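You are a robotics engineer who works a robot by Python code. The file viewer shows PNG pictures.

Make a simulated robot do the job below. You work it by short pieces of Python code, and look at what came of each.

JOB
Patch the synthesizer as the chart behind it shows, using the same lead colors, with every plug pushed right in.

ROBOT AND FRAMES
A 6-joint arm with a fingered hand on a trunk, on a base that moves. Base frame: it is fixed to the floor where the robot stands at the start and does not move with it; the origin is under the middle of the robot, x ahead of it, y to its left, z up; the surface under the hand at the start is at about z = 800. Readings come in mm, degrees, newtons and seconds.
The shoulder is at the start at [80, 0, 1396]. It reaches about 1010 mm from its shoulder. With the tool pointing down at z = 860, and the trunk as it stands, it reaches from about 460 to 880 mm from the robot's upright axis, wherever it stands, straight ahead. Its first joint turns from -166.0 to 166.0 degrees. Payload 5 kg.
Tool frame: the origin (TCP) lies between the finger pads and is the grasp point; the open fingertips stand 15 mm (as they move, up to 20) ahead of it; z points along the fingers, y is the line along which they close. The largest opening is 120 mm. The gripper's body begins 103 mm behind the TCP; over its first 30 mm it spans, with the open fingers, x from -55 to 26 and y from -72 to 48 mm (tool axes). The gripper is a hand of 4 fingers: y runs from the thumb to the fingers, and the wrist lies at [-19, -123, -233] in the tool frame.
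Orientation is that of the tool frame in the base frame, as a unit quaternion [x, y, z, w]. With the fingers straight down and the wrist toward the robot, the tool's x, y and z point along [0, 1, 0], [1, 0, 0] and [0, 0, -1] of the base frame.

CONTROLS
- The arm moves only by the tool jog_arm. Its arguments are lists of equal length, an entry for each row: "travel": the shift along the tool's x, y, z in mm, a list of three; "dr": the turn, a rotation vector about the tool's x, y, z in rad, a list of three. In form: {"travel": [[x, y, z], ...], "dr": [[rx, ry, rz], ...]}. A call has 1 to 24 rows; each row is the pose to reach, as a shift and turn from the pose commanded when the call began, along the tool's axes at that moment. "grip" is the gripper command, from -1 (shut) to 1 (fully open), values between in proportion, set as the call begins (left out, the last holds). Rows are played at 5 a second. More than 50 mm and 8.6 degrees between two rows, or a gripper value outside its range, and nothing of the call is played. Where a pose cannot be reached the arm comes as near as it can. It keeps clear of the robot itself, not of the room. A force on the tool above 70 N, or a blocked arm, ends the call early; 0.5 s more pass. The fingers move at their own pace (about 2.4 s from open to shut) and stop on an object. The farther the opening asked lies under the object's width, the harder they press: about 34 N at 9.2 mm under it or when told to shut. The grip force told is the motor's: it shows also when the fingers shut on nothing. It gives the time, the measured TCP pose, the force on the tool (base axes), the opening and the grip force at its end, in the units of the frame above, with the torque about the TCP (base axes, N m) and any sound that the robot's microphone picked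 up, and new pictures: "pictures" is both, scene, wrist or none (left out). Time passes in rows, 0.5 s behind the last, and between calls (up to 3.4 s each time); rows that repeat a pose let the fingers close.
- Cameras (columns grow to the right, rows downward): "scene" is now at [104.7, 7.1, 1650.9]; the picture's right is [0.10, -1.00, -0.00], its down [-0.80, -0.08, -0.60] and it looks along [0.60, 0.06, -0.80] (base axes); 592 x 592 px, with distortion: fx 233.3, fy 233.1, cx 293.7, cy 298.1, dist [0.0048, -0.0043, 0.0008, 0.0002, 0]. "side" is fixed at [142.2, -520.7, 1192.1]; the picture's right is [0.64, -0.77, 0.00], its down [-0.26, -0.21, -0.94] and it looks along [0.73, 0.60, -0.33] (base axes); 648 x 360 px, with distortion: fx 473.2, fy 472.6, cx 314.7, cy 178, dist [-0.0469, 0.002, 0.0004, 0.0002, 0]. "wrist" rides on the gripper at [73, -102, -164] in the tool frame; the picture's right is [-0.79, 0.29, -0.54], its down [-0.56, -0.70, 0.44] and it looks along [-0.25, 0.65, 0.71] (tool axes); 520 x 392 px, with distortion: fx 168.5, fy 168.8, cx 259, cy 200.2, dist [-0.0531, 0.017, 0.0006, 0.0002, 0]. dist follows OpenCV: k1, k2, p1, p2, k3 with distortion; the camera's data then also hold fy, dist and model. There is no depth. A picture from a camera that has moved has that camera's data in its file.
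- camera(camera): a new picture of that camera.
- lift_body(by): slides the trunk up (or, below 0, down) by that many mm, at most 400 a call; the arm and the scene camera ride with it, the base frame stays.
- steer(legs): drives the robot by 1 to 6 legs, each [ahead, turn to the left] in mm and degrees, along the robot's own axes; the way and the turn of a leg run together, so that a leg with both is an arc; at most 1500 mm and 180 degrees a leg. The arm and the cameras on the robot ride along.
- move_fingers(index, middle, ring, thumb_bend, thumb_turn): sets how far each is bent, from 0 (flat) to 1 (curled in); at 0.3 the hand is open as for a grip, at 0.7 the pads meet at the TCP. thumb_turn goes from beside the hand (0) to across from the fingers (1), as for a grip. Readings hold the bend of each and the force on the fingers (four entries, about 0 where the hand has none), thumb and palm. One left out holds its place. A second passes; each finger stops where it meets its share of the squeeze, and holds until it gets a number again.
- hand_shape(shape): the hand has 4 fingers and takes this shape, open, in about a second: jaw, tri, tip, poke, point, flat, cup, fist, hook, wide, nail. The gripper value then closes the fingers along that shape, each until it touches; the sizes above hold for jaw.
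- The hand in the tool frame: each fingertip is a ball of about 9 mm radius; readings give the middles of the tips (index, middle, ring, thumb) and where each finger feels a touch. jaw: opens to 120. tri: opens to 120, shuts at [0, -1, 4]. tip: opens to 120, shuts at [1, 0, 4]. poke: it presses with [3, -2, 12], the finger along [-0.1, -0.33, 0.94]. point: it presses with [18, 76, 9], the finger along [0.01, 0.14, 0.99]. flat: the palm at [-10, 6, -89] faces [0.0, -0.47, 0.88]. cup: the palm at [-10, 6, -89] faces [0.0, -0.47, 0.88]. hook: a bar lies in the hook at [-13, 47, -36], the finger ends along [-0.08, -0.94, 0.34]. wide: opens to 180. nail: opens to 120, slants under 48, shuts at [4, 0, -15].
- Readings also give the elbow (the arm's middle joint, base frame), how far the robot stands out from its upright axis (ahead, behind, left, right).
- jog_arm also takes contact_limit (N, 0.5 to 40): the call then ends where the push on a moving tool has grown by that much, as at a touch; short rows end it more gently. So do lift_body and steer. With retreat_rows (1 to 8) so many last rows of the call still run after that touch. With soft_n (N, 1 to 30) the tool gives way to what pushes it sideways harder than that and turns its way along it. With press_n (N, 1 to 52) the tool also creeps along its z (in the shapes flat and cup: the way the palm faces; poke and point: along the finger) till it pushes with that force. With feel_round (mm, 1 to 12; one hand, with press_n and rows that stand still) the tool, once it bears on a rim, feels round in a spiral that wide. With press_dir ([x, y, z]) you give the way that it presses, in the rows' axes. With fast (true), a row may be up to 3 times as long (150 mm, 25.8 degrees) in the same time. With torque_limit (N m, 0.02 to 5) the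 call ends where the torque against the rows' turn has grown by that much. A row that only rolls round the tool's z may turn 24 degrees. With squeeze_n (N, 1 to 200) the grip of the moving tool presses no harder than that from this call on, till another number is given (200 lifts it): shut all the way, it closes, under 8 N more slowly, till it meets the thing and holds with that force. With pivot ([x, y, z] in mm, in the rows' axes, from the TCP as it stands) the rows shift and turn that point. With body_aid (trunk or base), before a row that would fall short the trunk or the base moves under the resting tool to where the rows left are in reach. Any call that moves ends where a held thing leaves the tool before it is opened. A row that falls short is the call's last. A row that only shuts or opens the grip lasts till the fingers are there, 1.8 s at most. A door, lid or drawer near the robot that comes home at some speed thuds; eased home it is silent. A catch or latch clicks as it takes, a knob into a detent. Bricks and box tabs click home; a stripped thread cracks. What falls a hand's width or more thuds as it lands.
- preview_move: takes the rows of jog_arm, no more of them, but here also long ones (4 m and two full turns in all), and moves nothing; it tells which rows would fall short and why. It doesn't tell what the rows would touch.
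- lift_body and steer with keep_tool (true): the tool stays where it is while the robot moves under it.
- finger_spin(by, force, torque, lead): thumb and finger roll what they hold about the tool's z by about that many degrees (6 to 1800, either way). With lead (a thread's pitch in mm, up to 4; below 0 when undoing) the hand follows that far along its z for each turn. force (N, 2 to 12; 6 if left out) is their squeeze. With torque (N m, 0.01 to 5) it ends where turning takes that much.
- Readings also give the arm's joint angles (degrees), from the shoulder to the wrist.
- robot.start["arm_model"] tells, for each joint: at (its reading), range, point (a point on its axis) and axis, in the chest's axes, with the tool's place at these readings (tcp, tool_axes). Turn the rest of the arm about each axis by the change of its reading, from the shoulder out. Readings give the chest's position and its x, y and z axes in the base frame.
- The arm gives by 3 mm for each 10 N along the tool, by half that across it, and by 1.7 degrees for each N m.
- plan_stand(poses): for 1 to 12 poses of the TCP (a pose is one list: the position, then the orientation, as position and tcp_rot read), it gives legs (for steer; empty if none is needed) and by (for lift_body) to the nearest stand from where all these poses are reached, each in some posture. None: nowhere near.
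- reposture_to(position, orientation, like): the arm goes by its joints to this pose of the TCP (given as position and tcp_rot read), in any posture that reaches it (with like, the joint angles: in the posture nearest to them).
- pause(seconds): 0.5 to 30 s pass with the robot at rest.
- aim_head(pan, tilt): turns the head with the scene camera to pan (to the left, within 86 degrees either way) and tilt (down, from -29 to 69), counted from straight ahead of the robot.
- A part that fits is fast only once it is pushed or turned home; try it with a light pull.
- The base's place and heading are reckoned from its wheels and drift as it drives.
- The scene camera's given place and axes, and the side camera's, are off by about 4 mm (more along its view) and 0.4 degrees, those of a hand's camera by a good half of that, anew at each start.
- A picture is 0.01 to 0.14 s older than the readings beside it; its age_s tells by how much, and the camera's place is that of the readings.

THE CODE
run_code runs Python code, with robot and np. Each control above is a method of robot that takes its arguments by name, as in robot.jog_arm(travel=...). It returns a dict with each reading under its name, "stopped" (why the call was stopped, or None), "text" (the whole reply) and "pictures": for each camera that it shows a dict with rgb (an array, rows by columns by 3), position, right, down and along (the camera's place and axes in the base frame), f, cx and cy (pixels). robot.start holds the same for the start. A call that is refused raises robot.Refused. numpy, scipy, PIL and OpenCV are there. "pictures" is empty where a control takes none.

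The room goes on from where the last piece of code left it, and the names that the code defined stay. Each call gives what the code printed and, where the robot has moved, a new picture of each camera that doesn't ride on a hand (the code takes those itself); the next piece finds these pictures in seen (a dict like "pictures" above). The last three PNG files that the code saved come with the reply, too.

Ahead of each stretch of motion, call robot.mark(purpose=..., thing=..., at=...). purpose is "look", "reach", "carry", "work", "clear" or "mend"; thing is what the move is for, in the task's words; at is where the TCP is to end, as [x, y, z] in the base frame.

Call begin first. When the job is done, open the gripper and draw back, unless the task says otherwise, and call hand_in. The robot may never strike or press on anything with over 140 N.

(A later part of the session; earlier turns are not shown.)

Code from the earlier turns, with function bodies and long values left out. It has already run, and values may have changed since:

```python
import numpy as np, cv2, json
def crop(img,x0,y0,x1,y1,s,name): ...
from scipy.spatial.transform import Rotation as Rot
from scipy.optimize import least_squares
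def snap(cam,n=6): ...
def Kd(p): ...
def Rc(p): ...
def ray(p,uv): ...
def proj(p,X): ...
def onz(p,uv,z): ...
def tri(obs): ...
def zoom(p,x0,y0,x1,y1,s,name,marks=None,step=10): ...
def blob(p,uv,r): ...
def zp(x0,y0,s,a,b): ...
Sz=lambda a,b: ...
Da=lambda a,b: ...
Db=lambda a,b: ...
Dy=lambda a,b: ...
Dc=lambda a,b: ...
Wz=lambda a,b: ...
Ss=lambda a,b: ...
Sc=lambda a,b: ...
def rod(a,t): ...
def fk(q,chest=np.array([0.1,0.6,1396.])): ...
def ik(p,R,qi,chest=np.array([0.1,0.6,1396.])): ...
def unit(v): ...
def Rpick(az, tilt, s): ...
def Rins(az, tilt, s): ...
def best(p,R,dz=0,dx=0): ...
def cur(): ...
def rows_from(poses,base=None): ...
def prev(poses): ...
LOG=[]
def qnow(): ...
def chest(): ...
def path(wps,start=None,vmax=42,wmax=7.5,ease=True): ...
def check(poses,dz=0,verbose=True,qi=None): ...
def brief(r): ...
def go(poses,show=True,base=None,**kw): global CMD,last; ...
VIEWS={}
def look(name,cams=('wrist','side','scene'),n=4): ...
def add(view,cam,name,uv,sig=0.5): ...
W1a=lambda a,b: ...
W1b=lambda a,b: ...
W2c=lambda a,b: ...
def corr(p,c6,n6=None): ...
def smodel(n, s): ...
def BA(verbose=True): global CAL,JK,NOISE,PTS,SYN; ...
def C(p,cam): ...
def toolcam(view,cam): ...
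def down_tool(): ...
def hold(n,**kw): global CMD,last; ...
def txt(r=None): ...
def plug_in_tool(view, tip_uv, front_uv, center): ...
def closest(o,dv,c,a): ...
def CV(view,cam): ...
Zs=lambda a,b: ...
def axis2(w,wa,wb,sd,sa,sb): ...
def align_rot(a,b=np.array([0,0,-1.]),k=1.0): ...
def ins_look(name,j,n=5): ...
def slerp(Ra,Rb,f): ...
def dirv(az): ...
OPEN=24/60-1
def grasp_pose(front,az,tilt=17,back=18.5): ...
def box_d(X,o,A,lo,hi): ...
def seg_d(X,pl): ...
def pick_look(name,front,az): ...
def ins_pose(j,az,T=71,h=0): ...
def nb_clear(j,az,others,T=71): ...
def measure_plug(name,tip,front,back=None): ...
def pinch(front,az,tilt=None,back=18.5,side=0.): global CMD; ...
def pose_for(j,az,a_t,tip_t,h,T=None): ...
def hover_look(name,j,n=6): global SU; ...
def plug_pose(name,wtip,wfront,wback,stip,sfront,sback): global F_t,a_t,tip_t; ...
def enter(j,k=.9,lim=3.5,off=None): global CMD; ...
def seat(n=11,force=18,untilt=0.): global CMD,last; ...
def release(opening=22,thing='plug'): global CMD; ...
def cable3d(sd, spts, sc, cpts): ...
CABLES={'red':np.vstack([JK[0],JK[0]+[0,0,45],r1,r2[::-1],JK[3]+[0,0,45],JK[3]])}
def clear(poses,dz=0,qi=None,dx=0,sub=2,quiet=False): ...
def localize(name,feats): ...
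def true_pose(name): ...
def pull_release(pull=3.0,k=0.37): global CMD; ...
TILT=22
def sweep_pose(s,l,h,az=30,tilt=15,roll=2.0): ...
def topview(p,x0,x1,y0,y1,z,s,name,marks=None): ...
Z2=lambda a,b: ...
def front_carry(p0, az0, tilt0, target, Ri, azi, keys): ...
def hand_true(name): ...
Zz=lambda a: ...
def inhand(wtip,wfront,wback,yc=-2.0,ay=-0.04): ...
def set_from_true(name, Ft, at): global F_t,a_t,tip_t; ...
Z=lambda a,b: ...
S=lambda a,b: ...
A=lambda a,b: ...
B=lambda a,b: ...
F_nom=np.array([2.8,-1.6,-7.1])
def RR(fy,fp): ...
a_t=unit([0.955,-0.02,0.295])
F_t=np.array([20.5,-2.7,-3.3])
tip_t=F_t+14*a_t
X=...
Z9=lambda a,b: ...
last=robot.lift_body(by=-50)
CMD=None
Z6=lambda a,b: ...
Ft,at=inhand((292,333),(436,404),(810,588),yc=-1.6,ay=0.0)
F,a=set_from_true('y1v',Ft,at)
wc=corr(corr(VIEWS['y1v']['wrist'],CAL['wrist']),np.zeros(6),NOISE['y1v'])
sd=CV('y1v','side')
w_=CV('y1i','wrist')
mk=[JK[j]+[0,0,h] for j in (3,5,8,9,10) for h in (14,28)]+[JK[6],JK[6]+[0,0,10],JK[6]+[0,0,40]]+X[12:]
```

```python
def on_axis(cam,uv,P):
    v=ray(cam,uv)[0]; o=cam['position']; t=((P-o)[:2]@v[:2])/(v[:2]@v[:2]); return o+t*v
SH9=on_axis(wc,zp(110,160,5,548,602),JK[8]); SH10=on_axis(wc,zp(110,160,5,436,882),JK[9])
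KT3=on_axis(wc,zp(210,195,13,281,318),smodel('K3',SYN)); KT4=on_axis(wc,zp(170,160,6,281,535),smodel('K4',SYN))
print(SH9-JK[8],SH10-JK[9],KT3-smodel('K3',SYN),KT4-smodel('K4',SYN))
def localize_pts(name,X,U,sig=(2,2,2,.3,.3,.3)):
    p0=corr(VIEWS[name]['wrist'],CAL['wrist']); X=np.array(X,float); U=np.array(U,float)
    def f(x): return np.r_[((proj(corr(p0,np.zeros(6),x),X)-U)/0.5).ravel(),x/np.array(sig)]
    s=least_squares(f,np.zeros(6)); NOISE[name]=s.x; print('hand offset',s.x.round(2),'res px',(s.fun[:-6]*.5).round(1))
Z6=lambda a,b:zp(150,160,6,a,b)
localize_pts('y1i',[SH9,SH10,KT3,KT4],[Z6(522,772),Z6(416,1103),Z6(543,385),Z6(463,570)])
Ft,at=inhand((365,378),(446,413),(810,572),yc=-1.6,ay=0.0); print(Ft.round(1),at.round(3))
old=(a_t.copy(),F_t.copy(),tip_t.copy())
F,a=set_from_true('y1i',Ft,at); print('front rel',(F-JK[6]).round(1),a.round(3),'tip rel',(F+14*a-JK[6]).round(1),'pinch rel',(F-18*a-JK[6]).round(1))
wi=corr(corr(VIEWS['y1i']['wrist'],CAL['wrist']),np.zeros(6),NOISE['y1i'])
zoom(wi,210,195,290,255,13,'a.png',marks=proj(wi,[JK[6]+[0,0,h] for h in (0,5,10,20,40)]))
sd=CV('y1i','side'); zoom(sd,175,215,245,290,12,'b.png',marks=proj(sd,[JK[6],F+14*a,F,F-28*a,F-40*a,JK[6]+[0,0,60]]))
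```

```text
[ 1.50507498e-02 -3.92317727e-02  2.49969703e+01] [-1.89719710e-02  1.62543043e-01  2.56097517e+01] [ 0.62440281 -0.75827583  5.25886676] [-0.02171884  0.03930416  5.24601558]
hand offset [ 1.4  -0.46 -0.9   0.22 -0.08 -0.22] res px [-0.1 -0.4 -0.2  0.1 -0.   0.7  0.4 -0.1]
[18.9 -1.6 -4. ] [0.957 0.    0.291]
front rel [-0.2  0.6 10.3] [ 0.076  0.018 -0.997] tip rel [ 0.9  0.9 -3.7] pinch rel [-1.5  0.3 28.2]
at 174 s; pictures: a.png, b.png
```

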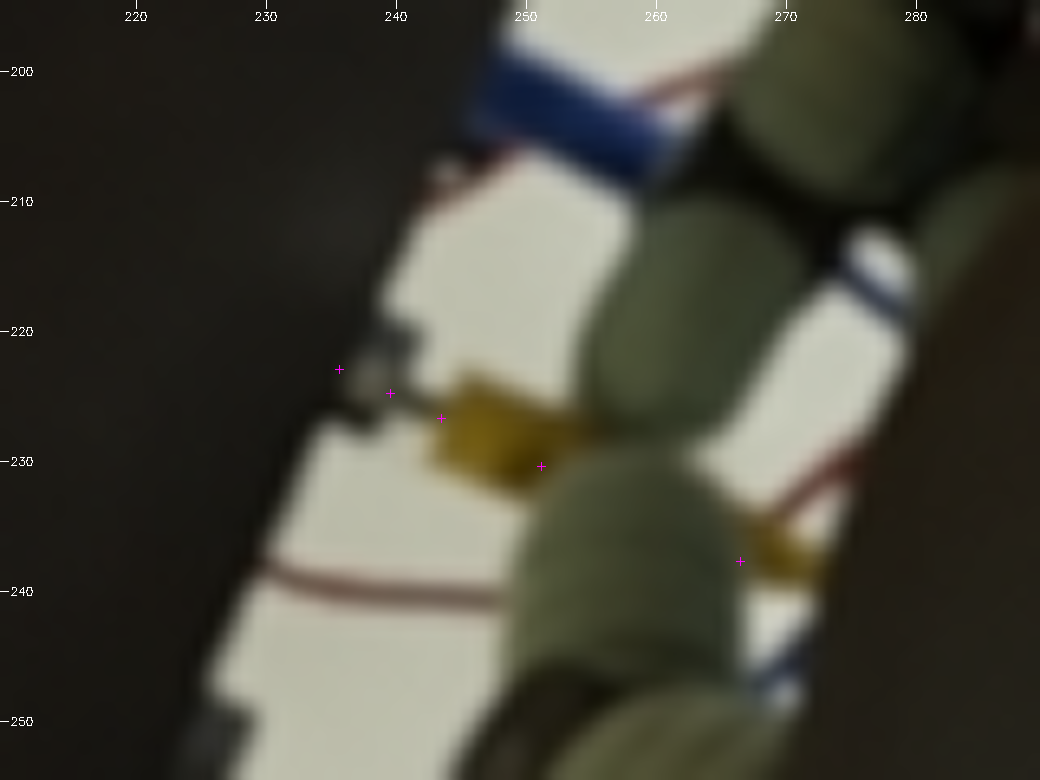

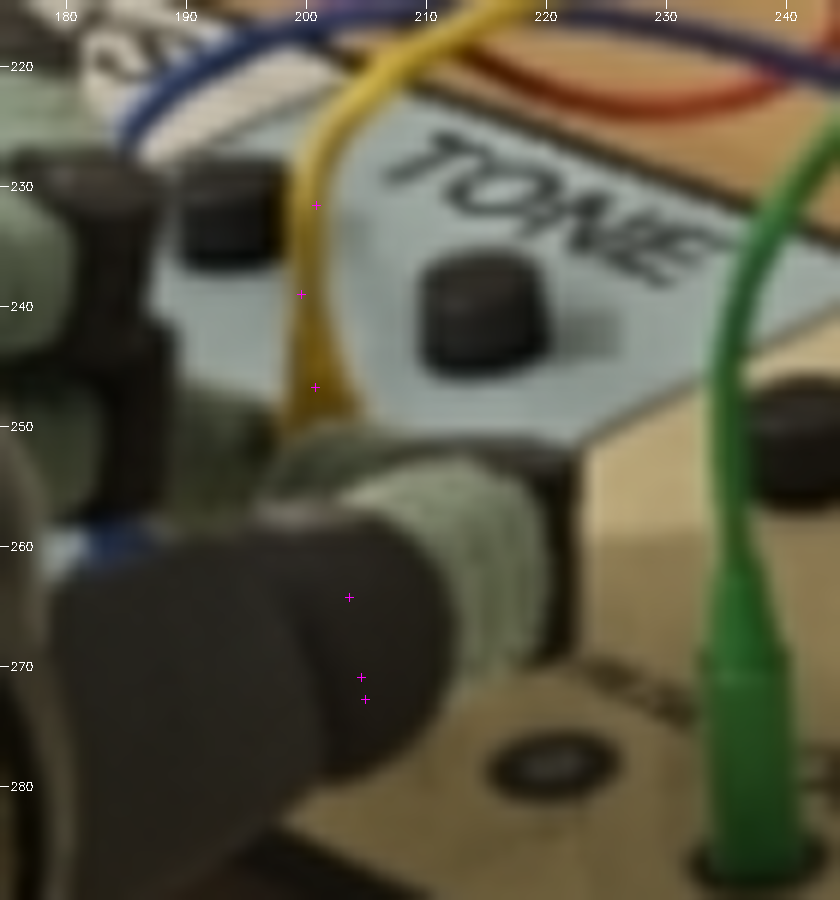

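```python
def seat2(n=11,force=18,untilt=0.,shift=(0,0,0)):
    global last,CMD
    CMD=None; p,R=cur()
    s=[min(1,(i+1)/4) for i in range(n)]
    dr=[[0,-np.radians(untilt)*k,0] for k in s]
    Rn=R@Rot.from_rotvec(dr[-1]).as_matrix()
    if untilt and (Rn[2,2]>R[2,2])==(untilt>0): dr=[[0,-x[1],0] for x in dr]
    tv=[(R.T@np.array(shift,float)*k).tolist() for k in s]
    last=robot.jog_arm(travel=tv,dr=dr,squeeze_n=25,press_n=force,press_dir=down_tool(),pivot=F_nom.tolist()); LOG.append(last); txt()
print(F_nom)
robot.mark(purpose='work',thing='yellow lead',at=(cur()[0]+[2,0,-12]).round().tolist())
seat2(11,18,untilt=3,shift=(0.8,-0.3,0))
ins_look('y1s',6)
```

```text
[ 2.8 -1.6 -7.1]
clock: 176.7
position: [493.2, -38.5, 870.4]
tcp_rot: [-0.061, 0.791, 0.047, 0.606]
force: [0.4, -0.4, 16.6]
mean force: [0.35, 0.56, 12.78]
wrist_torque: [0.05, 0.17, 0.0]
opening: 0.2
gripper_force: 24.6
bend: [0.75, 1.0, 1.0, 0.48, 1.0]
finger forces: [23.0, 0.0, 0.0, 0.1, 24.1, 0.0]
fingertips: [[4.7, 8.4, -14.0], [-11.3, -3.1, -69.3], [-32.8, -5.6, -77.7], [1.9, -13.7, -16.9]]
touch: [[4.0, 1.7, -8.9], -, -, [-0.4, -6.7, -9.3]]
joint angles: [41.9, -12.7, 0.0, 110.0, 78.0, -90.4, -163.2]
heard: snap
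front above panel (if not slipped) [ 1.5 -0.8 -3.6]
at 177 s; pictures: scene, side, a.png
```

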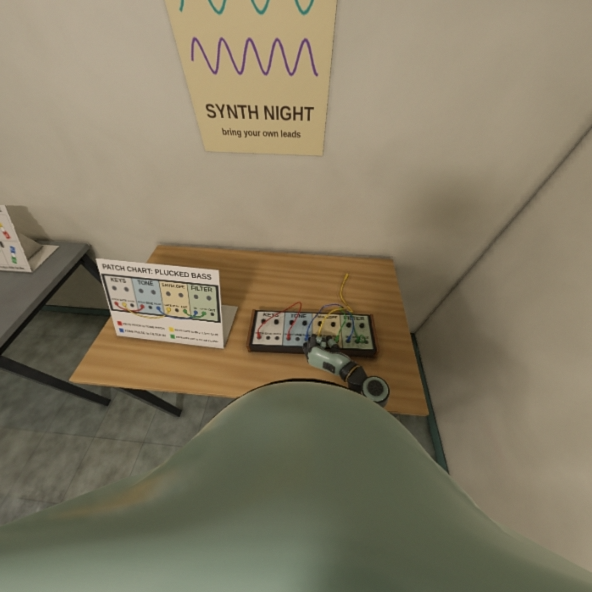

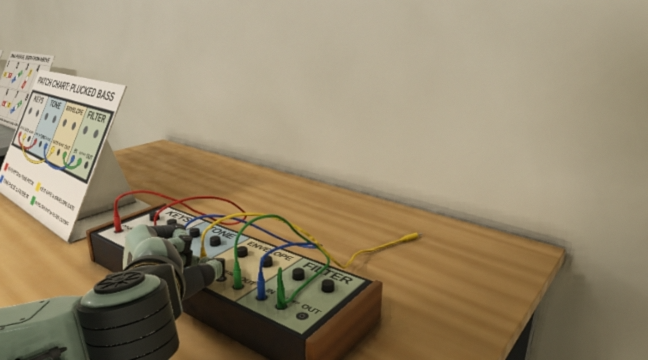

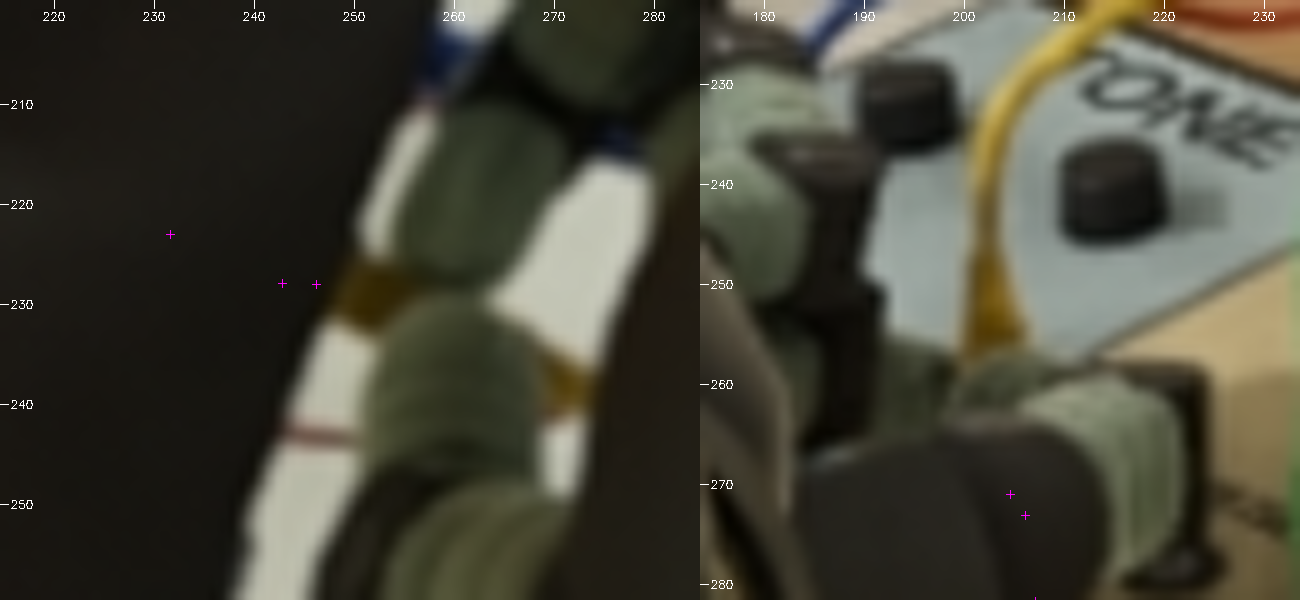

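```python
pull_release(k=0.43)
txt()
if last['force'][2]<0 and last['position'][2]<877:
    release(20,'yellow lead')
    V=look('y2a',n=5); sc=CV('y2a','scene'); sd=CV('y2a','side')
    zoom(sd,375,218,435,255,16,'a.png')
    zoom(sc,325,262,365,302,22,'b.png')
    zoom(sd,160,190,440,320,4,'c.png',step=20)
```

```text
pull [493.1, -38.9, 871.4] [0.4, -2.1, 1.7] []
clock: 178.0
position: [493.1, -38.9, 871.4]
tcp_rot: [-0.062, 0.793, 0.048, 0.605]
force: [0.4, -2.1, 1.7]
wrist_torque: [-0.04, 0.0, 0.0]
opening: 0.4
gripper_force: 20.0
bend: [0.75, 1.0, 1.0, 0.48, 1.0]
finger forces: [12.3, 0.1, 0.0, 0.0, 14.6, 0.1]
fingertips: [[6.2, 8.5, -14.0], [-11.3, -3.1, -69.3], [-32.0, -4.4, -78.0], [2.5, -12.7, -16.3]]
touch: [[3.7, 1.0, -8.9], -, -, [3.7, -7.0, -10.5]]
joint angles: [41.9, -12.8, 0.0, 110.8, 77.8, -90.5, -162.6]
at 178 s; pictures: scene, side
```

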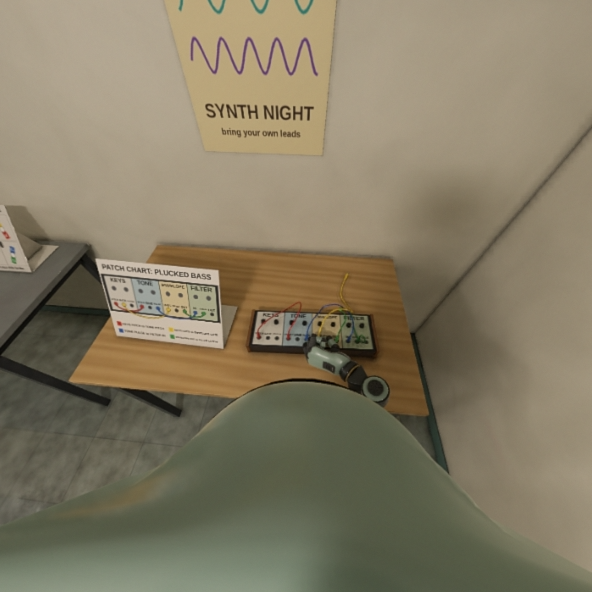

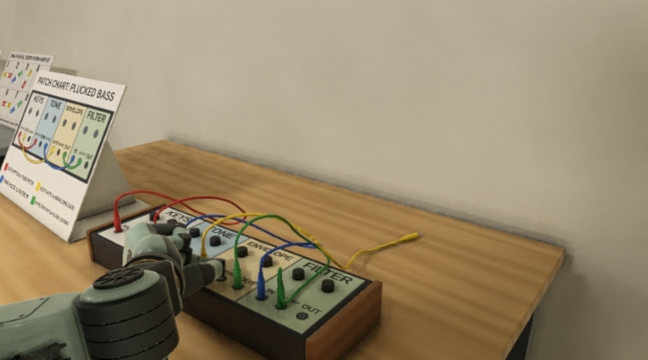

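```python
pC,RC=CMD
go([(pC+[0,-.3,1.0],RC),(pC+[0,-.5,1.8],RC),(pC+[0,-.5,1.8],RC)],show=False); txt()
if last['force'][2]<0 and last['position'][2]<877:
    release(20,'yellow lead')
V=look('y2a',n=5); sc=CV('y2a','scene'); sd=CV('y2a','side')
zoom(sd,375,218,435,255,16,'a.png')
zoom(sc,325,262,365,302,22,'b.png')
zoom(sd,160,190,440,320,4,'c.png',step=20)
```

```text
clock: 179.1
position: [494.3, -38.4, 874.3]
tcp_rot: [-0.062, 0.793, 0.048, 0.605]
force: [0.9, 0.8, -3.3]
wrist_torque: [0.0, -0.03, 0.01]
opening: 0.0
gripper_force: 24.9
bend: [0.75, 1.0, 1.0, 0.48, 1.0]
finger forces: [20.2, 0.0, 0.1, 0.0, 20.8, 0.1]
fingertips: [[6.2, 8.5, -14.0], [-10.9, -2.4, -68.5], [-32.0, -4.4, -78.0], [4.8, -12.5, -17.2]]
touch: [[7.3, 2.5, -7.8], -, -, [6.3, -7.2, -8.9]]
joint angles: [41.9, -12.8, 0.0, 111.0, 77.9, -90.6, -162.3]
open 22.0 [0.1, -0.1, 0.2] [0.0, 0.0, 0.0, 0.0, 0.0, 0.1]
at 180 s; pictures: scene, side, a.png, b.png, c.png
```

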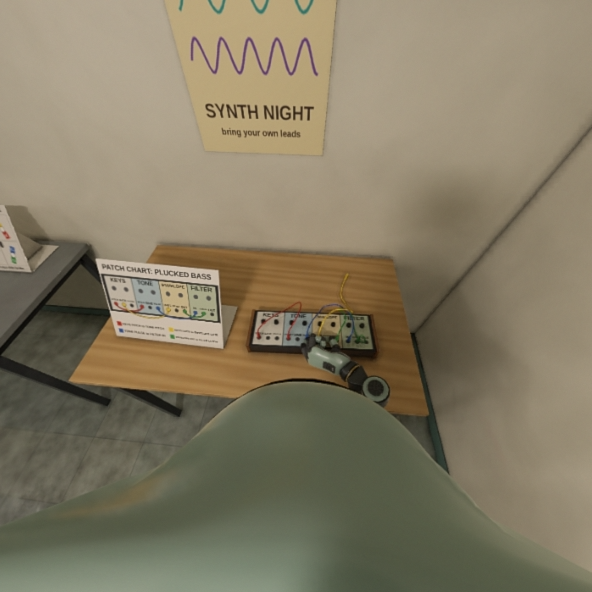

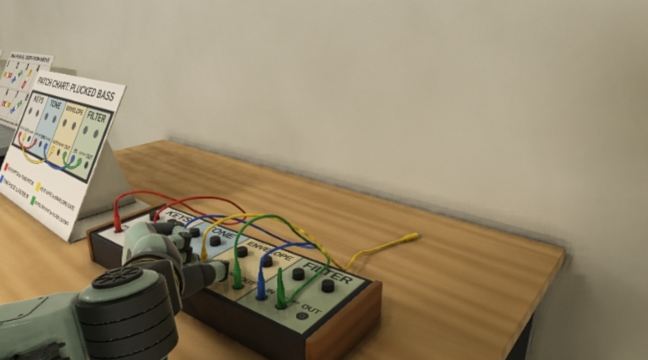

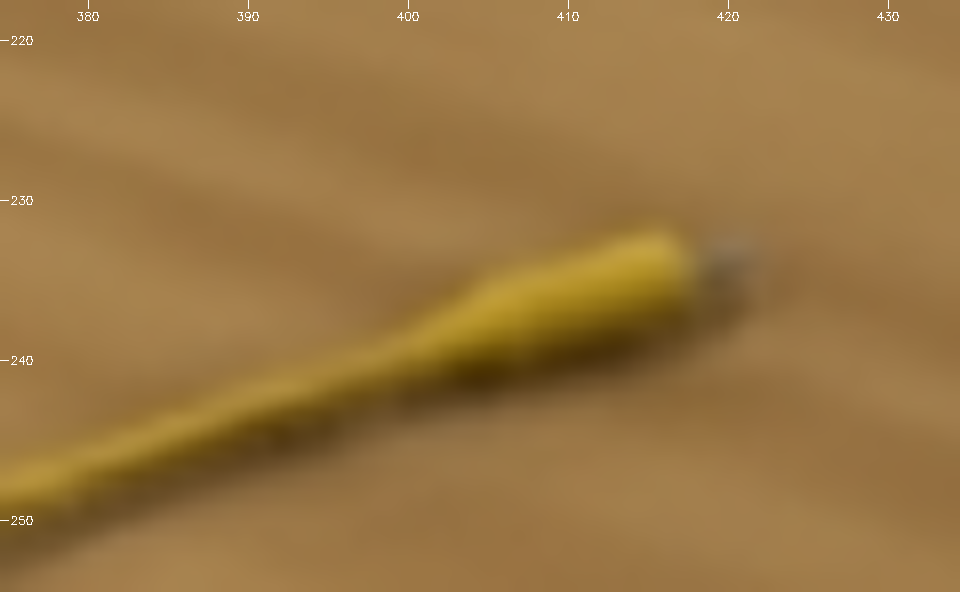

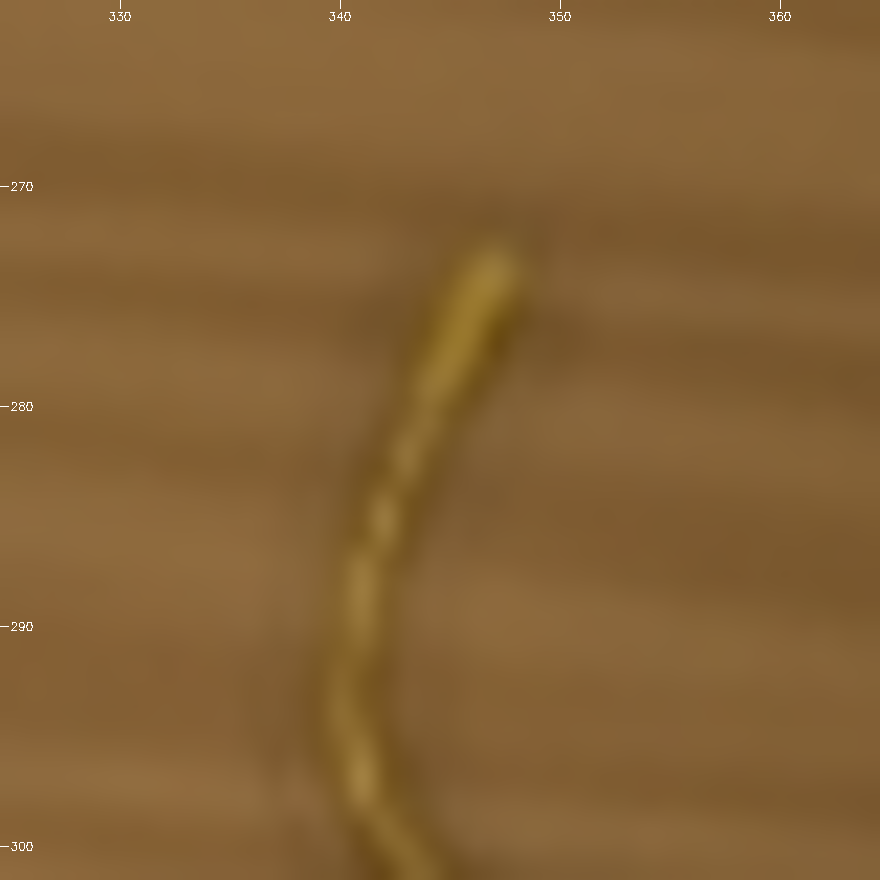

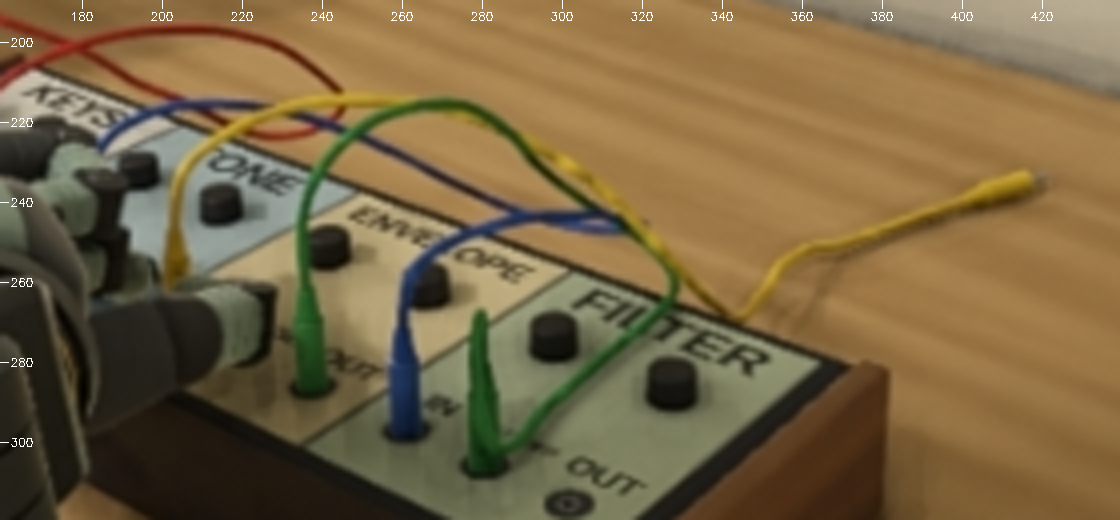

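```python
Fs=zp(375,218,16,678,263); Bs=zp(375,218,16,405,355); Ts=zp(375,218,16,752,252)
Fc=zp(325,262,22,497,256); Bc=zp(325,262,22,428,410)
print('side',onz(sd,[Ts,Fs,Bs],804.7).round(1)); print('scene',onz(sc,[Fc,Bc],804.7).round(1))
print(tri([(sd,Fs),(sc,Fc)]),tri([(sd,Bs),(sc,Bc)]))
zoom(sc,300,262,380,362,10,'a.png')
```

```text
side [[ 870.9 -173.7  804.7]
 [ 863.  -168.4  804.7]
 [ 823.2 -155.8  804.7]]
scene [[ 863.5 -168.3  804.7]
 [ 818.8 -152.6  804.7]]
(array([ 863.5991909 , -168.2246043 ,  804.48629864]), [array([ 0.1, -0. ]), array([-0.,  0.])]) (array([ 823.06254472, -154.19346227,  802.6933639 ]), [array([-0.9,  0.8]), array([ 0.3, -0.4])])
at 180 s; pictures: a.png
```

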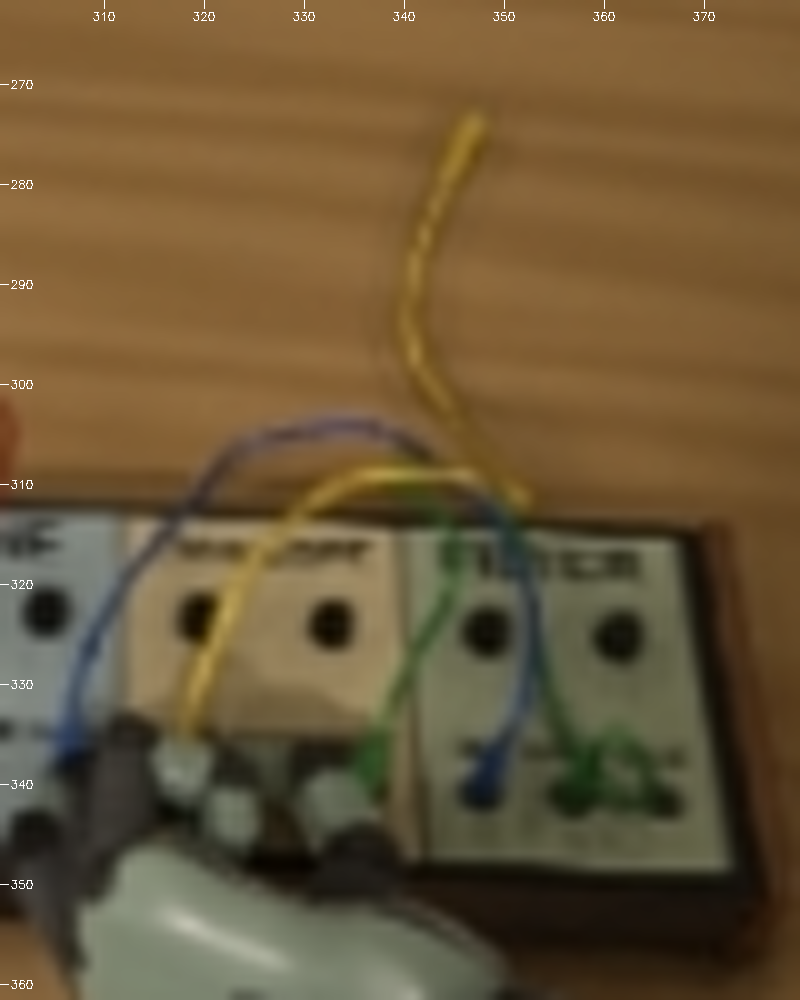

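```python
y2=np.array([863.3,-168.3,804.7]); azy=-19
sp=[zp(160,190,4,*a) for a in [(178,215),(190,170),(230,128),(290,105),(360,99),(430,105),(500,130),(570,168),(630,215),(690,285),(738,318),(765,290),(800,250),(860,238),(950,203)]]
cp=np.array([zp(300,262,10,*a) for a in [(190,735),(215,640),(255,555),(305,500),(360,475),(470,475),(528,498),(470,455),(415,370),(408,310),(428,230),(455,165)]])
yc=cable3d(sd,sp,sc,cp); print(yc.round())
for dz in (0,-50,-100,-130,-160,-200):
    for tl in (22,):
        g,Rg=grasp_pose(y2,azy,tl); print('dz',dz,'abs',dz-48,g.round())
        clear([(g+[0,0,60],Rg),(g+[0,0,23],Rg),(g,Rg)],dz=dz,qi=[0,30,50,9,-45,90])
print(prev([(g,Rg)]))
```

```text
[[ 488.  -44.  896.]
 [ 493.  -45.  911.]
 [ 508.  -49.  922.]
 [ 528.  -57.  926.]
 [ 550.  -68.  924.]
 [ 569.  -83.  919.]
 [ 584. -102.  910.]
 [ 594. -126.  899.]
 [ 608. -141.  880.]
 [ 634. -148.  842.]
 [ 640. -166.  833.]
 [ 690. -143.  814.]
 [ 728. -134.  813.]
 [ 766. -140.  804.]
 [ 818. -153.  805.]]
dz 0 abs -48 [ 847. -164.  793.]
ik err 25.7 q min [  1.  58.  12. -45. -71. 128.] q max [  2.  62.  12. -44. -64. 132.] end [  2.  58.  12. -45. -64. 132.]
{'chart': (257.9, 'fa1', 1), 'strut': (309.3, 'fa0', 2), 'synth': (142.6, 'rMCP', 2), 'knobs': (157.6, 'fa3', 2), 'table': (-0.4, 'itip', 2), 'wall': (80.2, 'camb', 2), 'red': (104.4, 'fa2', 2), 'green': (119.1, 'rMCP', 2), 'blue': (101.1, 'palm2', 2)}
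dz -50 abs -98 [ 847. -164.  793.]
ik err 11.1 q min [  1.  60.  12. -44. -80. 121.] q max [  1.  65.  25. -42. -70. 129.] end [  1.  61.  12. -44. -70. 129.]
{'chart': (250.3, 'fa1', 0), 'strut': (296.8, 'fa0', 0), 'synth': (142.6, 'rMCP', 2), 'knobs': (146.3, 'fa2', 2), 'table': (-0.4, 'itip', 2), 'wall': (80.2, 'camb', 2), 'red': (94.0, 'fa2', 2), 'green': (112.7, 'fa1', 2), 'blue': (93.8, 'fa1', 2)}
dz -100 abs -148 [ 847. -164.  793.]
ik err 0.0 q min [  1.  58.  19. -43. -89. 114.] q max [  1.  62.  38. -42. -78. 124.] end [  1.  62.  19. -43. -78. 124.]
{'chart': (247.4, 'fa0', 0), 'strut': (281.1, 'fa0', 1), 'synth': (117.9, 'fa0', 1), 'knobs': (108.9, 'fa0', 1), 'table': (-0.4, 'itip', 2), 'wall': (80.2, 'camb', 2), 'red': (53.4, 'fa0', 1), 'green': (79.6, 'fa0', 1), 'blue': (49.6, 'fa0', 1)}
dz -130 abs -178 [ 847. -164.  793.]
ik err 0.0 q min [  1.  58.  31. -42. -92. 111.] q max [  1.  59.  42. -42. -84. 118.] end [  1.  59.  31. -42. -84. 118.]
{'chart': (245.7, 'fa0', 2), 'strut': (276.1, 'fa0', 2), 'synth': (87.9, 'fa0', 2), 'knobs': (79.8, 'fa0', 2), 'table': (-0.4, 'itip', 2), 'wall': (80.2, 'camb', 2), 'red': (27.1, 'fa0', 2), 'green': (63.2, 'fa0', 2), 'blue': (19.8, 'fa0', 2)}
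dz -160 abs -208 [ 847. -164.  793.]
ik err 0.0 q min [  1.  58.  38. -42. -95. 108.] q max [  1.  59.  46. -42. -89. 114.] end [  1.  58.  38. -42. -89. 114.]
{'chart': (244.7, 'fa0', 2), 'strut': (273.7, 'fa0', 2), 'synth': (60.1, 'fa0', 2), 'knobs': (52.9, 'fa0', 2), 'table': (-0.4, 'itip', 2), 'wall': (80.2, 'camb', 2), 'red': (5.2, 'fa0', 2), 'green': (50.9, 'fa0', 2), 'blue': (-8.0, 'fa0', 2)}
dz -200 abs -248 [ 847. -164.  793.]
ik err 0.0 q min [  1.  58.  44. -42. -99. 104.] q max [  1.  61.  49. -42. -93. 110.] end [  1.  58.  44. -42. -93. 110.]
{'chart': (244.2, 'fa0', 0), 'strut': (271.3, 'elbow', 1), 'synth': (30.5, 'fa0', 2), 'knobs': (23.7, 'fa0', 2), 'table': (-0.4, 'itip', 2), 'wall': (80.2, 'camb', 2), 'red': (-12.3, 'fa0', 2), 'green': (43.7, 'fa0', 2), 'blue': (-37.8, 'fa0', 2)}
would fall short: row 1 (row 1: joint 6 at its end (1 is at the shoulder); short by 303.0 mm and 127.0 degrees; the last pose is in reach with the trunk moved by -100.0 mm; with body_aid the robot looks for a place from which the rows are in reach)
fingertips at the last pose, as now bent (base frame): [[839.0, -184.0, 808.0], [817.0, -151.0, 847.0], [795.0, -141.0, 848.0], [853.0, -144.0, 809.0]]
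at 180 s; pictures: scene, side
```

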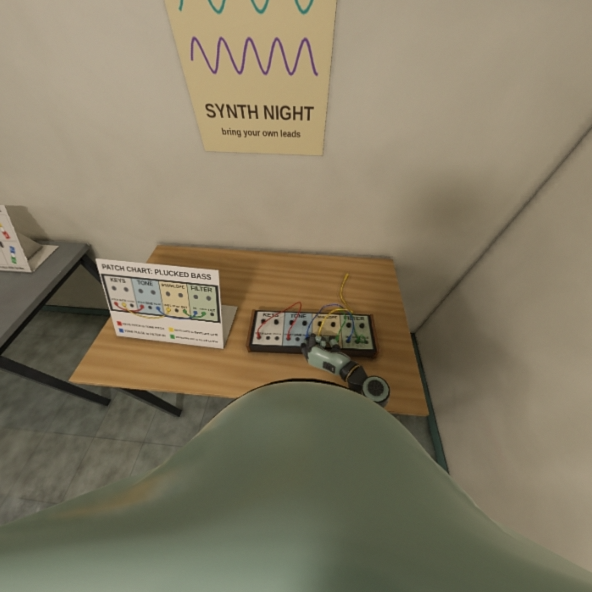

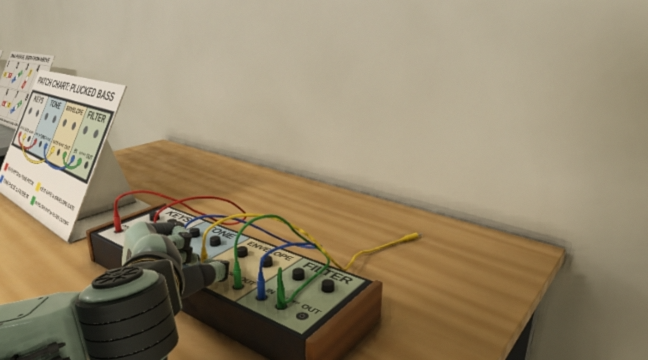

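```python
CABLES['yellow']=np.vstack([JK[6],yc[:-2]])
g,Rg=grasp_pose(y2,azy,TILT); DZ=118
p,R=cur(); zf=R[:,2]; azf=np.degrees(np.arctan2(zf[1],zf[0])); tf=np.degrees(np.arccos(-zf[2])); print(p,azf,tf)
a0,t0=azf+180,-tf
def RR(fy,fp): return Rpick(a0+(azy-a0)*fy,t0+(TILT-t0)*fp,1)
w=[(p+[-6,-1,14],R),(p+[-6,-1,60],R),((505,-38,985),RR(0,.08)),((555,-40,1003),RR(.08,.25)),((635,-50,1008),RR(.28,.52)),((720,-80,1000),RR(.52,.8)),((800,-130,972),RR(.8,.97)),(g+[0,0,23+DZ],Rg)]
pa=[(p+[-2,0,5],R),w[0]]+path(w[1:],start=w[0],vmax=45,wmax=8.3); print(len(pa))
res,e,qs=clear(pa)
print(prev(pa[:24]))
print(qs[::4].round())
clear([(g+[0,0,23],Rg),(g,Rg)],dz=-DZ,qi=qs[-1])
a_=unit([0.97,0,0.23]); F_=np.array([20.3,-1.6,-4.2])
for dx in (-50,-70,-90):
  for azi in (18,):
    t_,R_=pose_for(1,azi,a_,F_+14*a_,0); print(dx,azi,t_.round()); clear([(t_+[0,0,70],R_),(t_+[0,0,20],R_),(t_-[0,0,15],R_)],dx=dx)
```

```text
[492.1 -37.1 872.9] 8.964882020128679 74.61399521790668
34
ik err 0.0 q min [   1.  -13.   34.  -42. -101. -162.] q max [ 43.  58. 133.  78. -86. 116.] end [  1.  58.  34. -42. -86. 116.]
{'chart': (256.2, 'fa1', 32), 'strut': (299.0, 'fa0', 31), 'synth': (14.3, 'itip', 0), 'knobs': (56.4, 'ttip', 0), 'table': (29.3, 'camb', 0), 'wall': (80.2, 'camb', 33), 'red': (55.5, 'rPIP', 0), 'green': (11.3, 'tIP', 0), 'blue': (10.3, 'iDIP', 0), 'yellow': (3.6, 'ttip', 0)}
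every row is in reach
fingertips at the last pose, as now bent (base frame): [[772.0, -110.0, 1007.0], [739.0, -115.0, 1051.0], [723.0, -133.0, 1057.0], [737.0, -87.0, 1006.0]]
[[  42.  -13.  112.   78.  -91. -162.]
 [  43.  -13.  117.   78.  -93. -157.]
 [  38.   -5.  129.   72.  -97. -132.]
 [  29.    1.  133.   56.  -95. -109.]
 [  21.    6.  133.   42.  -94.  -90.]
 [  16.   11.  130.   30.  -96.  -72.]
 [  11.   18.  125.   19.  -99.  -56.]
 [   9.   22.  119.   12. -100.  -42.]
 [   9.   26.  113.    8.  -98.  -27.]
 [   9.   29.  107.    5.  -97.  -12.]
 [  10.   32.  101.    2.  -96.    3.]
 [   9.   32.   99.   -5.  -92.   18.]
 [   7.   33.   95.  -13.  -89.   34.]
 [   6.   35.   89.  -20.  -87.   51.]
 [   4.   38.   80.  -28.  -87.   69.]
 [   2.   44.   66.  -36.  -88.   88.]
 [   1.   54.   44.  -41.  -87.  109.]]
ik err 0.0 q min [  1.  58.  28. -42. -86. 116.] q max [  1.  59.  34. -42. -82. 119.] end [  1.  59.  28. -42. -82. 119.]
{'chart': (246.3, 'fa0', 0), 'strut': (277.8, 'fa0', 1), 'synth': (99.9, 'fa0', 0), 'knobs': (91.4, 'fa0', 0), 'table': (-0.4, 'itip', 1), 'wall': (80.2, 'camb', 1), 'red': (37.3, 'fa0', 0), 'green': (69.4, 'fa0', 0), 'blue': (31.7, 'fa0', 0), 'yellow': (36.5, 'fa0', 0)}
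-50 18 [483. 139. 886.]
ik err 0.0 q min [   9.  -14.  110.   70.  -71. -160.] q max [   9.  -12.  123.   76.  -67. -145.] end [   9.  -14.  110.   76.  -67. -160.]
{'chart': (125.1, 'iPIP', 2), 'strut': (161.3, 'iPIP', 0), 'synth': (7.0, 'iDIP', 2), 'knobs': (45.9, 'tIP', 2), 'table': (16.6, 'camb', 2), 'wall': (500.2, 'tIP', 2), 'red': (6.0, 'itip', 1), 'green': (132.4, 'wrist', 2), 'blue': (64.5, 'tMCP', 2), 'yellow': (104.3, 'tMCP', 2)}
-70 18 [483. 139. 886.]
ik err 0.0 q min [   9.  -11.  108.   70.  -71. -160.] q max [   9.   -9.  121.   75.  -67. -145.] end [   9.  -11.  108.   75.  -67. -160.]
{'chart': (125.1, 'iPIP', 2), 'strut': (161.3, 'iPIP', 0), 'synth': (7.0, 'iDIP', 2), 'knobs': (45.9, 'tIP', 2), 'table': (16.6, 'camb', 2), 'wall': (500.2, 'tIP', 2), 'red': (6.0, 'itip', 1), 'green': (132.4, 'wrist', 2), 'blue': (64.5, 'tMCP', 2), 'yellow': (104.3, 'tMCP', 2)}
-90 18 [483. 139. 886.]
ik err 0.0 q min [   8.   -8.  105.   70.  -70. -159.] q max [   8.   -7.  118.   75.  -66. -144.] end [   8.   -8.  105.   75.  -66. -159.]
{'chart': (125.1, 'iPIP', 2), 'strut': (161.3, 'iPIP', 0), 'synth': (7.0, 'iDIP', 2), 'knobs': (45.9, 'tIP', 2), 'table': (16.6, 'camb', 2), 'wall': (500.2, 'tIP', 2), 'red': (6.0, 'itip', 1), 'green': (132.4, 'wrist', 2), 'blue': (64.5, 'tMCP', 2), 'yellow': (104.3, 'tMCP', 2)}
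at 180 s; pictures: scene, side
```

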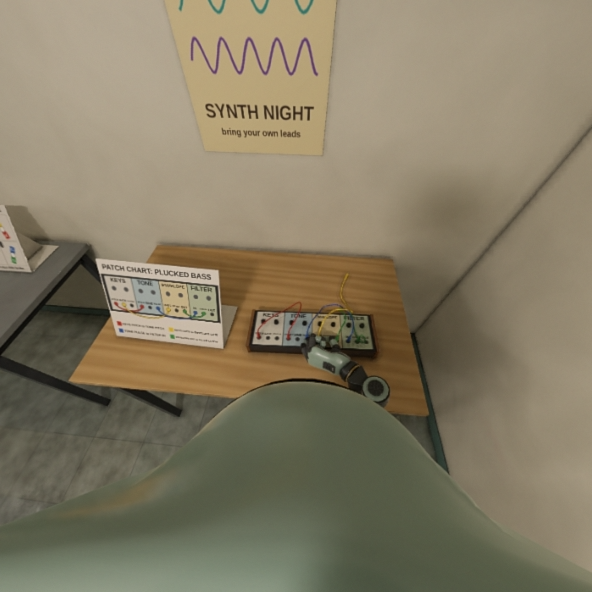

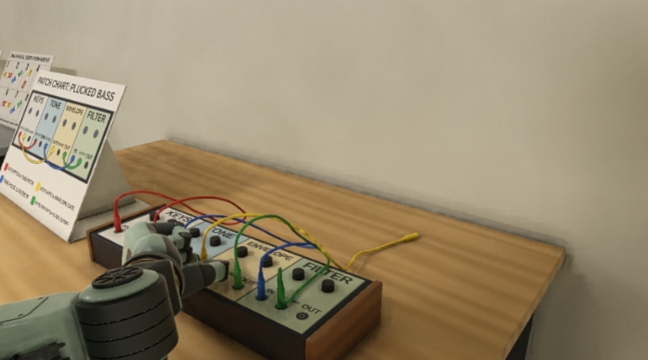

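```python
CMD=None
robot.mark(purpose='clear',thing='yellow lead',at=pa[4][0].round().tolist())
go(pa[:5],show=False); print(last['position'],last['force'],last['finger forces'],last['stopped'])
if not last['stopped'] and np.linalg.norm(last['force'])<3:
    robot.mark(purpose='reach',thing='yellow lead',at=g.round().tolist())
    go(pa[5:20],show=False,grip=OPEN)
    if not last['stopped']:
        go(pa[20:],show=False); print(last['position'],last['force'],last['stopped'])
        p,R=cur()
        if not last['stopped'] and np.linalg.norm(p-pa[-1][0])<8:
            last=robot.lift_body(by=-DZ); LOG.append(last); CMD=None
    txt()
    pick_look('y2',y2,azy)
    zoom(CV('y2','wrist'),0,0,520,392,2,'b.png',step=20)
```

```text
[506.7, -39.1, 986.3] [-0.6, -0.4, 1.0] [0.0, 0.0, 0.0, 0.1, 0.1, 0.0] None
[847.5, -166.5, 933.4] [-0.8, 0.4, -0.7] None
clock: 191.1
position: [849.0, -166.5, 815.5]
tcp_rot: [0.968, -0.161, 0.189, 0.034]
force: [0.6, -0.6, 0.1]
wrist_torque: [-0.03, 0.01, 0.05]
opening: 24.0
gripper_force: 0.2
bend: [0.72, 0.93, 0.95, 0.48, 1.0]
finger forces: [0.0, 0.1, 0.1, 0.0, 0.0, 0.0]
fingertips: [[3.3, 20.0, -15.1], [-10.8, -4.9, -56.4], [-33.2, -7.3, -65.9], [2.6, -21.7, -16.7]]
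joint angles: [1.2, 58.7, 0.0, 32.9, -42.1, -85.5, 116.4]
at 191 s; pictures: scene, side, a.png, b.png
```

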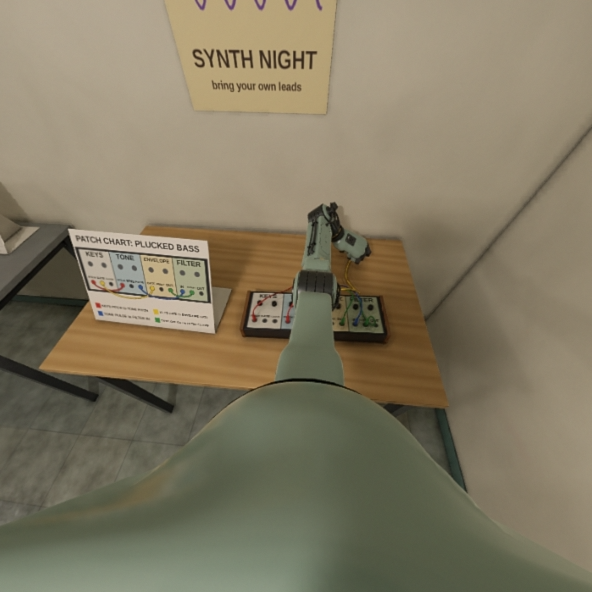

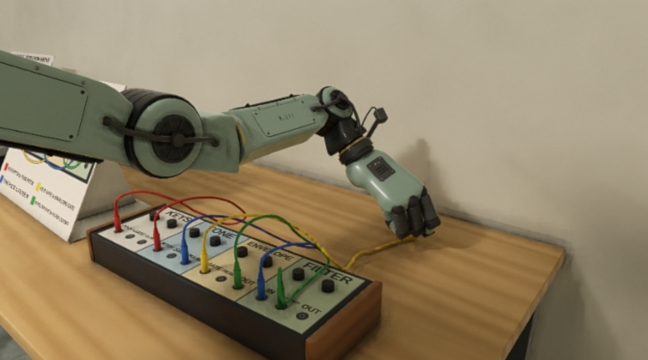

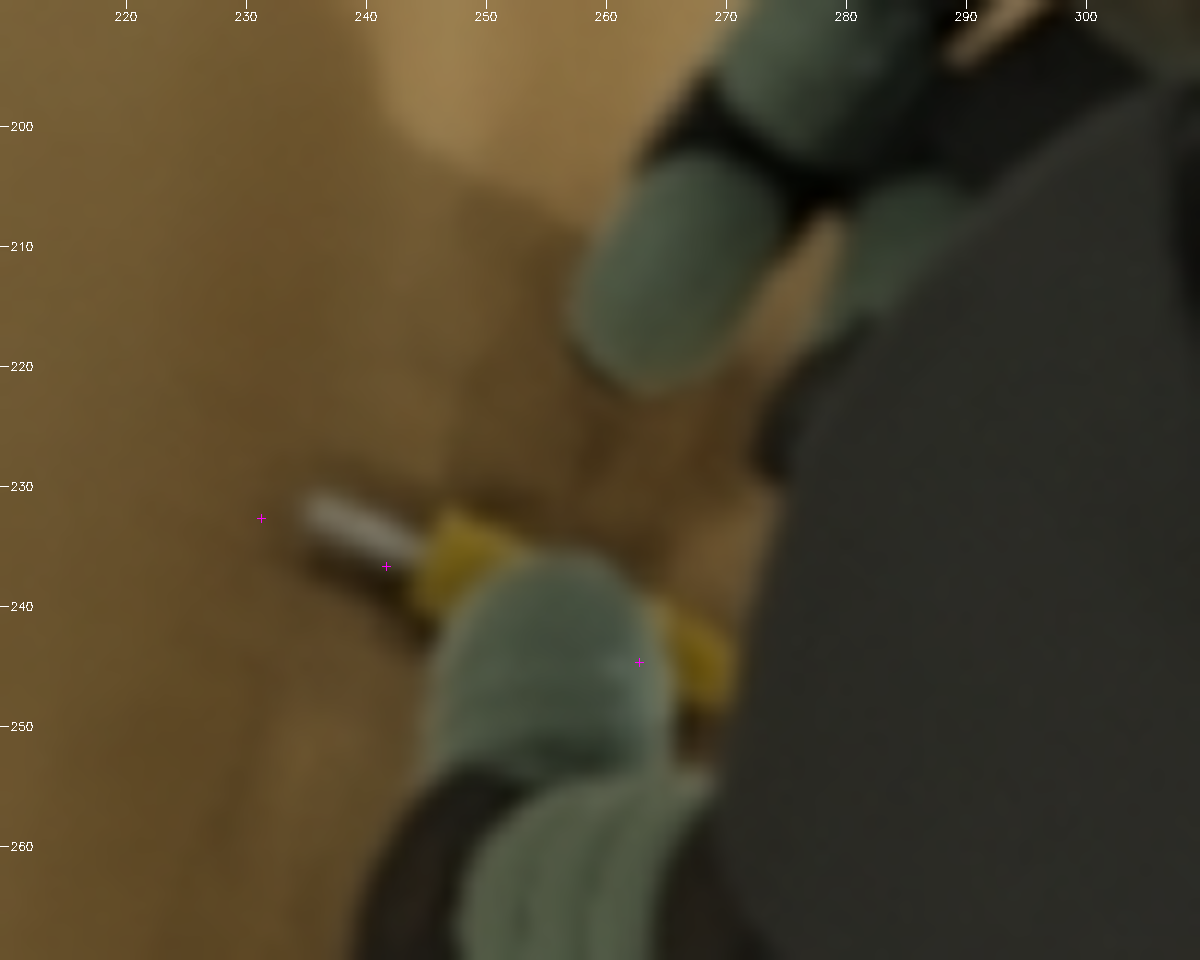

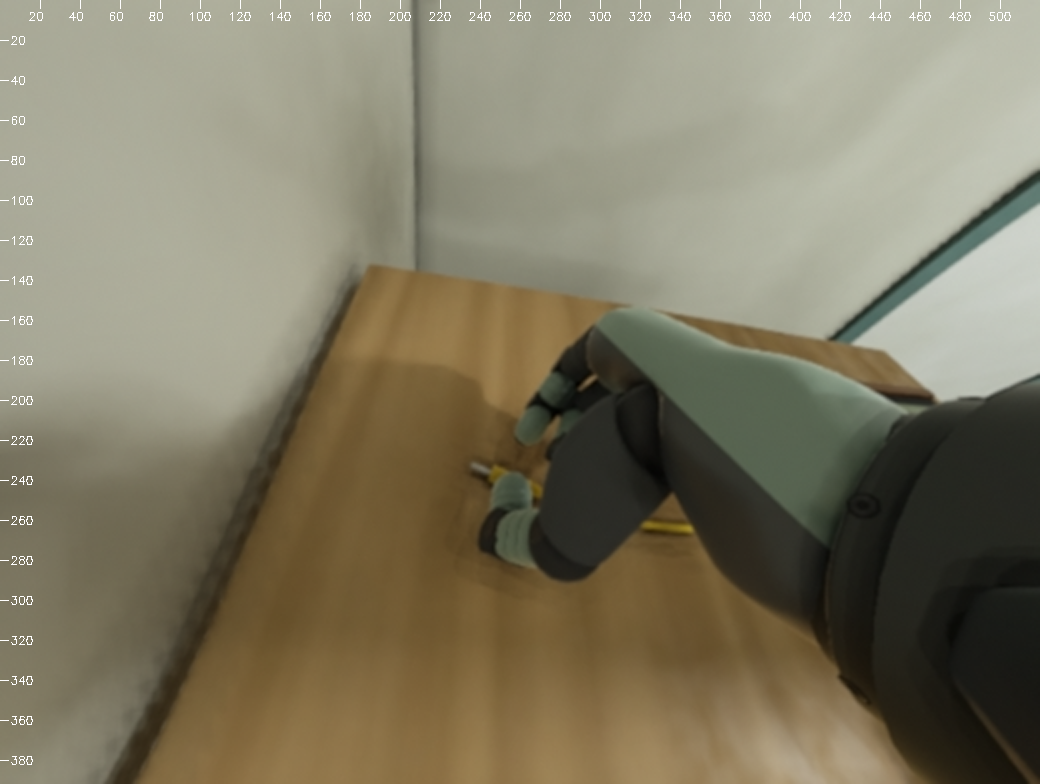

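```python
f,az=measure_plug('y2',(302,507),(430,556),(700,665))
g,Rg=grasp_pose(f,az,TILT)
pv=prev([(g+[0,0,10],Rg),(g-[0,0,2],Rg)]); print(pv)
if pv.startswith('every'):
    robot.mark(purpose='reach',thing='yellow lead',at=g.round().tolist())
    pinch(f,az,side=0)
    V=look('y2g',cams=('wrist','side','scene'),n=4); w_=CV('y2g','wrist')
    zoom(w_,210,195,290,255,13,'a.png')
    zoom(CV('y2g','side'),100,170,460,320,3,'b.png',step=20)
```

```text
[[ 872.4 -174.5  804.7]
 [ 858.7 -169.8  804.7]
 [ 830.2 -159.3  804.7]] az -19.8
every row is in reach
fingertips at the last pose, as now bent (base frame): [[832.0, -184.0, 807.0], [813.0, -151.0, 839.0], [792.0, -139.0, 840.0], [845.0, -143.0, 808.0]]
down [842.3, -166.9, 794.1] [0.9, 0.0, 1.6] [1.1, 0.0, 0.1, 0.0, 0.6, 0.0] [[-2.4, 14.4, -6.8], None, None, [-2.6, -22.0, -6.5]]
clock: 194.3
position: [842.4, -166.8, 794.3]
tcp_rot: [0.967, -0.171, 0.187, 0.03]
force: [1.1, -0.8, 3.0]
mean force: [0.05, 0.25, 3.43]
wrist_torque: [-0.01, -0.02, 0.0]
opening: 3.5
gripper_force: 11.8
bend: [0.75, 0.93, 0.95, 0.48, 1.0]
finger forces: [2.6, 0.1, 0.0, 0.1, 3.6, 0.0]
fingertips: [[5.3, 7.5, -13.7], [-10.8, -4.9, -56.4], [-33.2, -7.3, -65.9], [3.5, -15.1, -17.5]]
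touch: [[3.0, 3.5, -10.6], -, -, [-0.1, -7.5, -10.9]]
joint angles: [1.2, 57.9, 0.0, 31.1, -41.7, -84.1, 118.7]
at 194 s; pictures: scene, side, a.png, b.png
```

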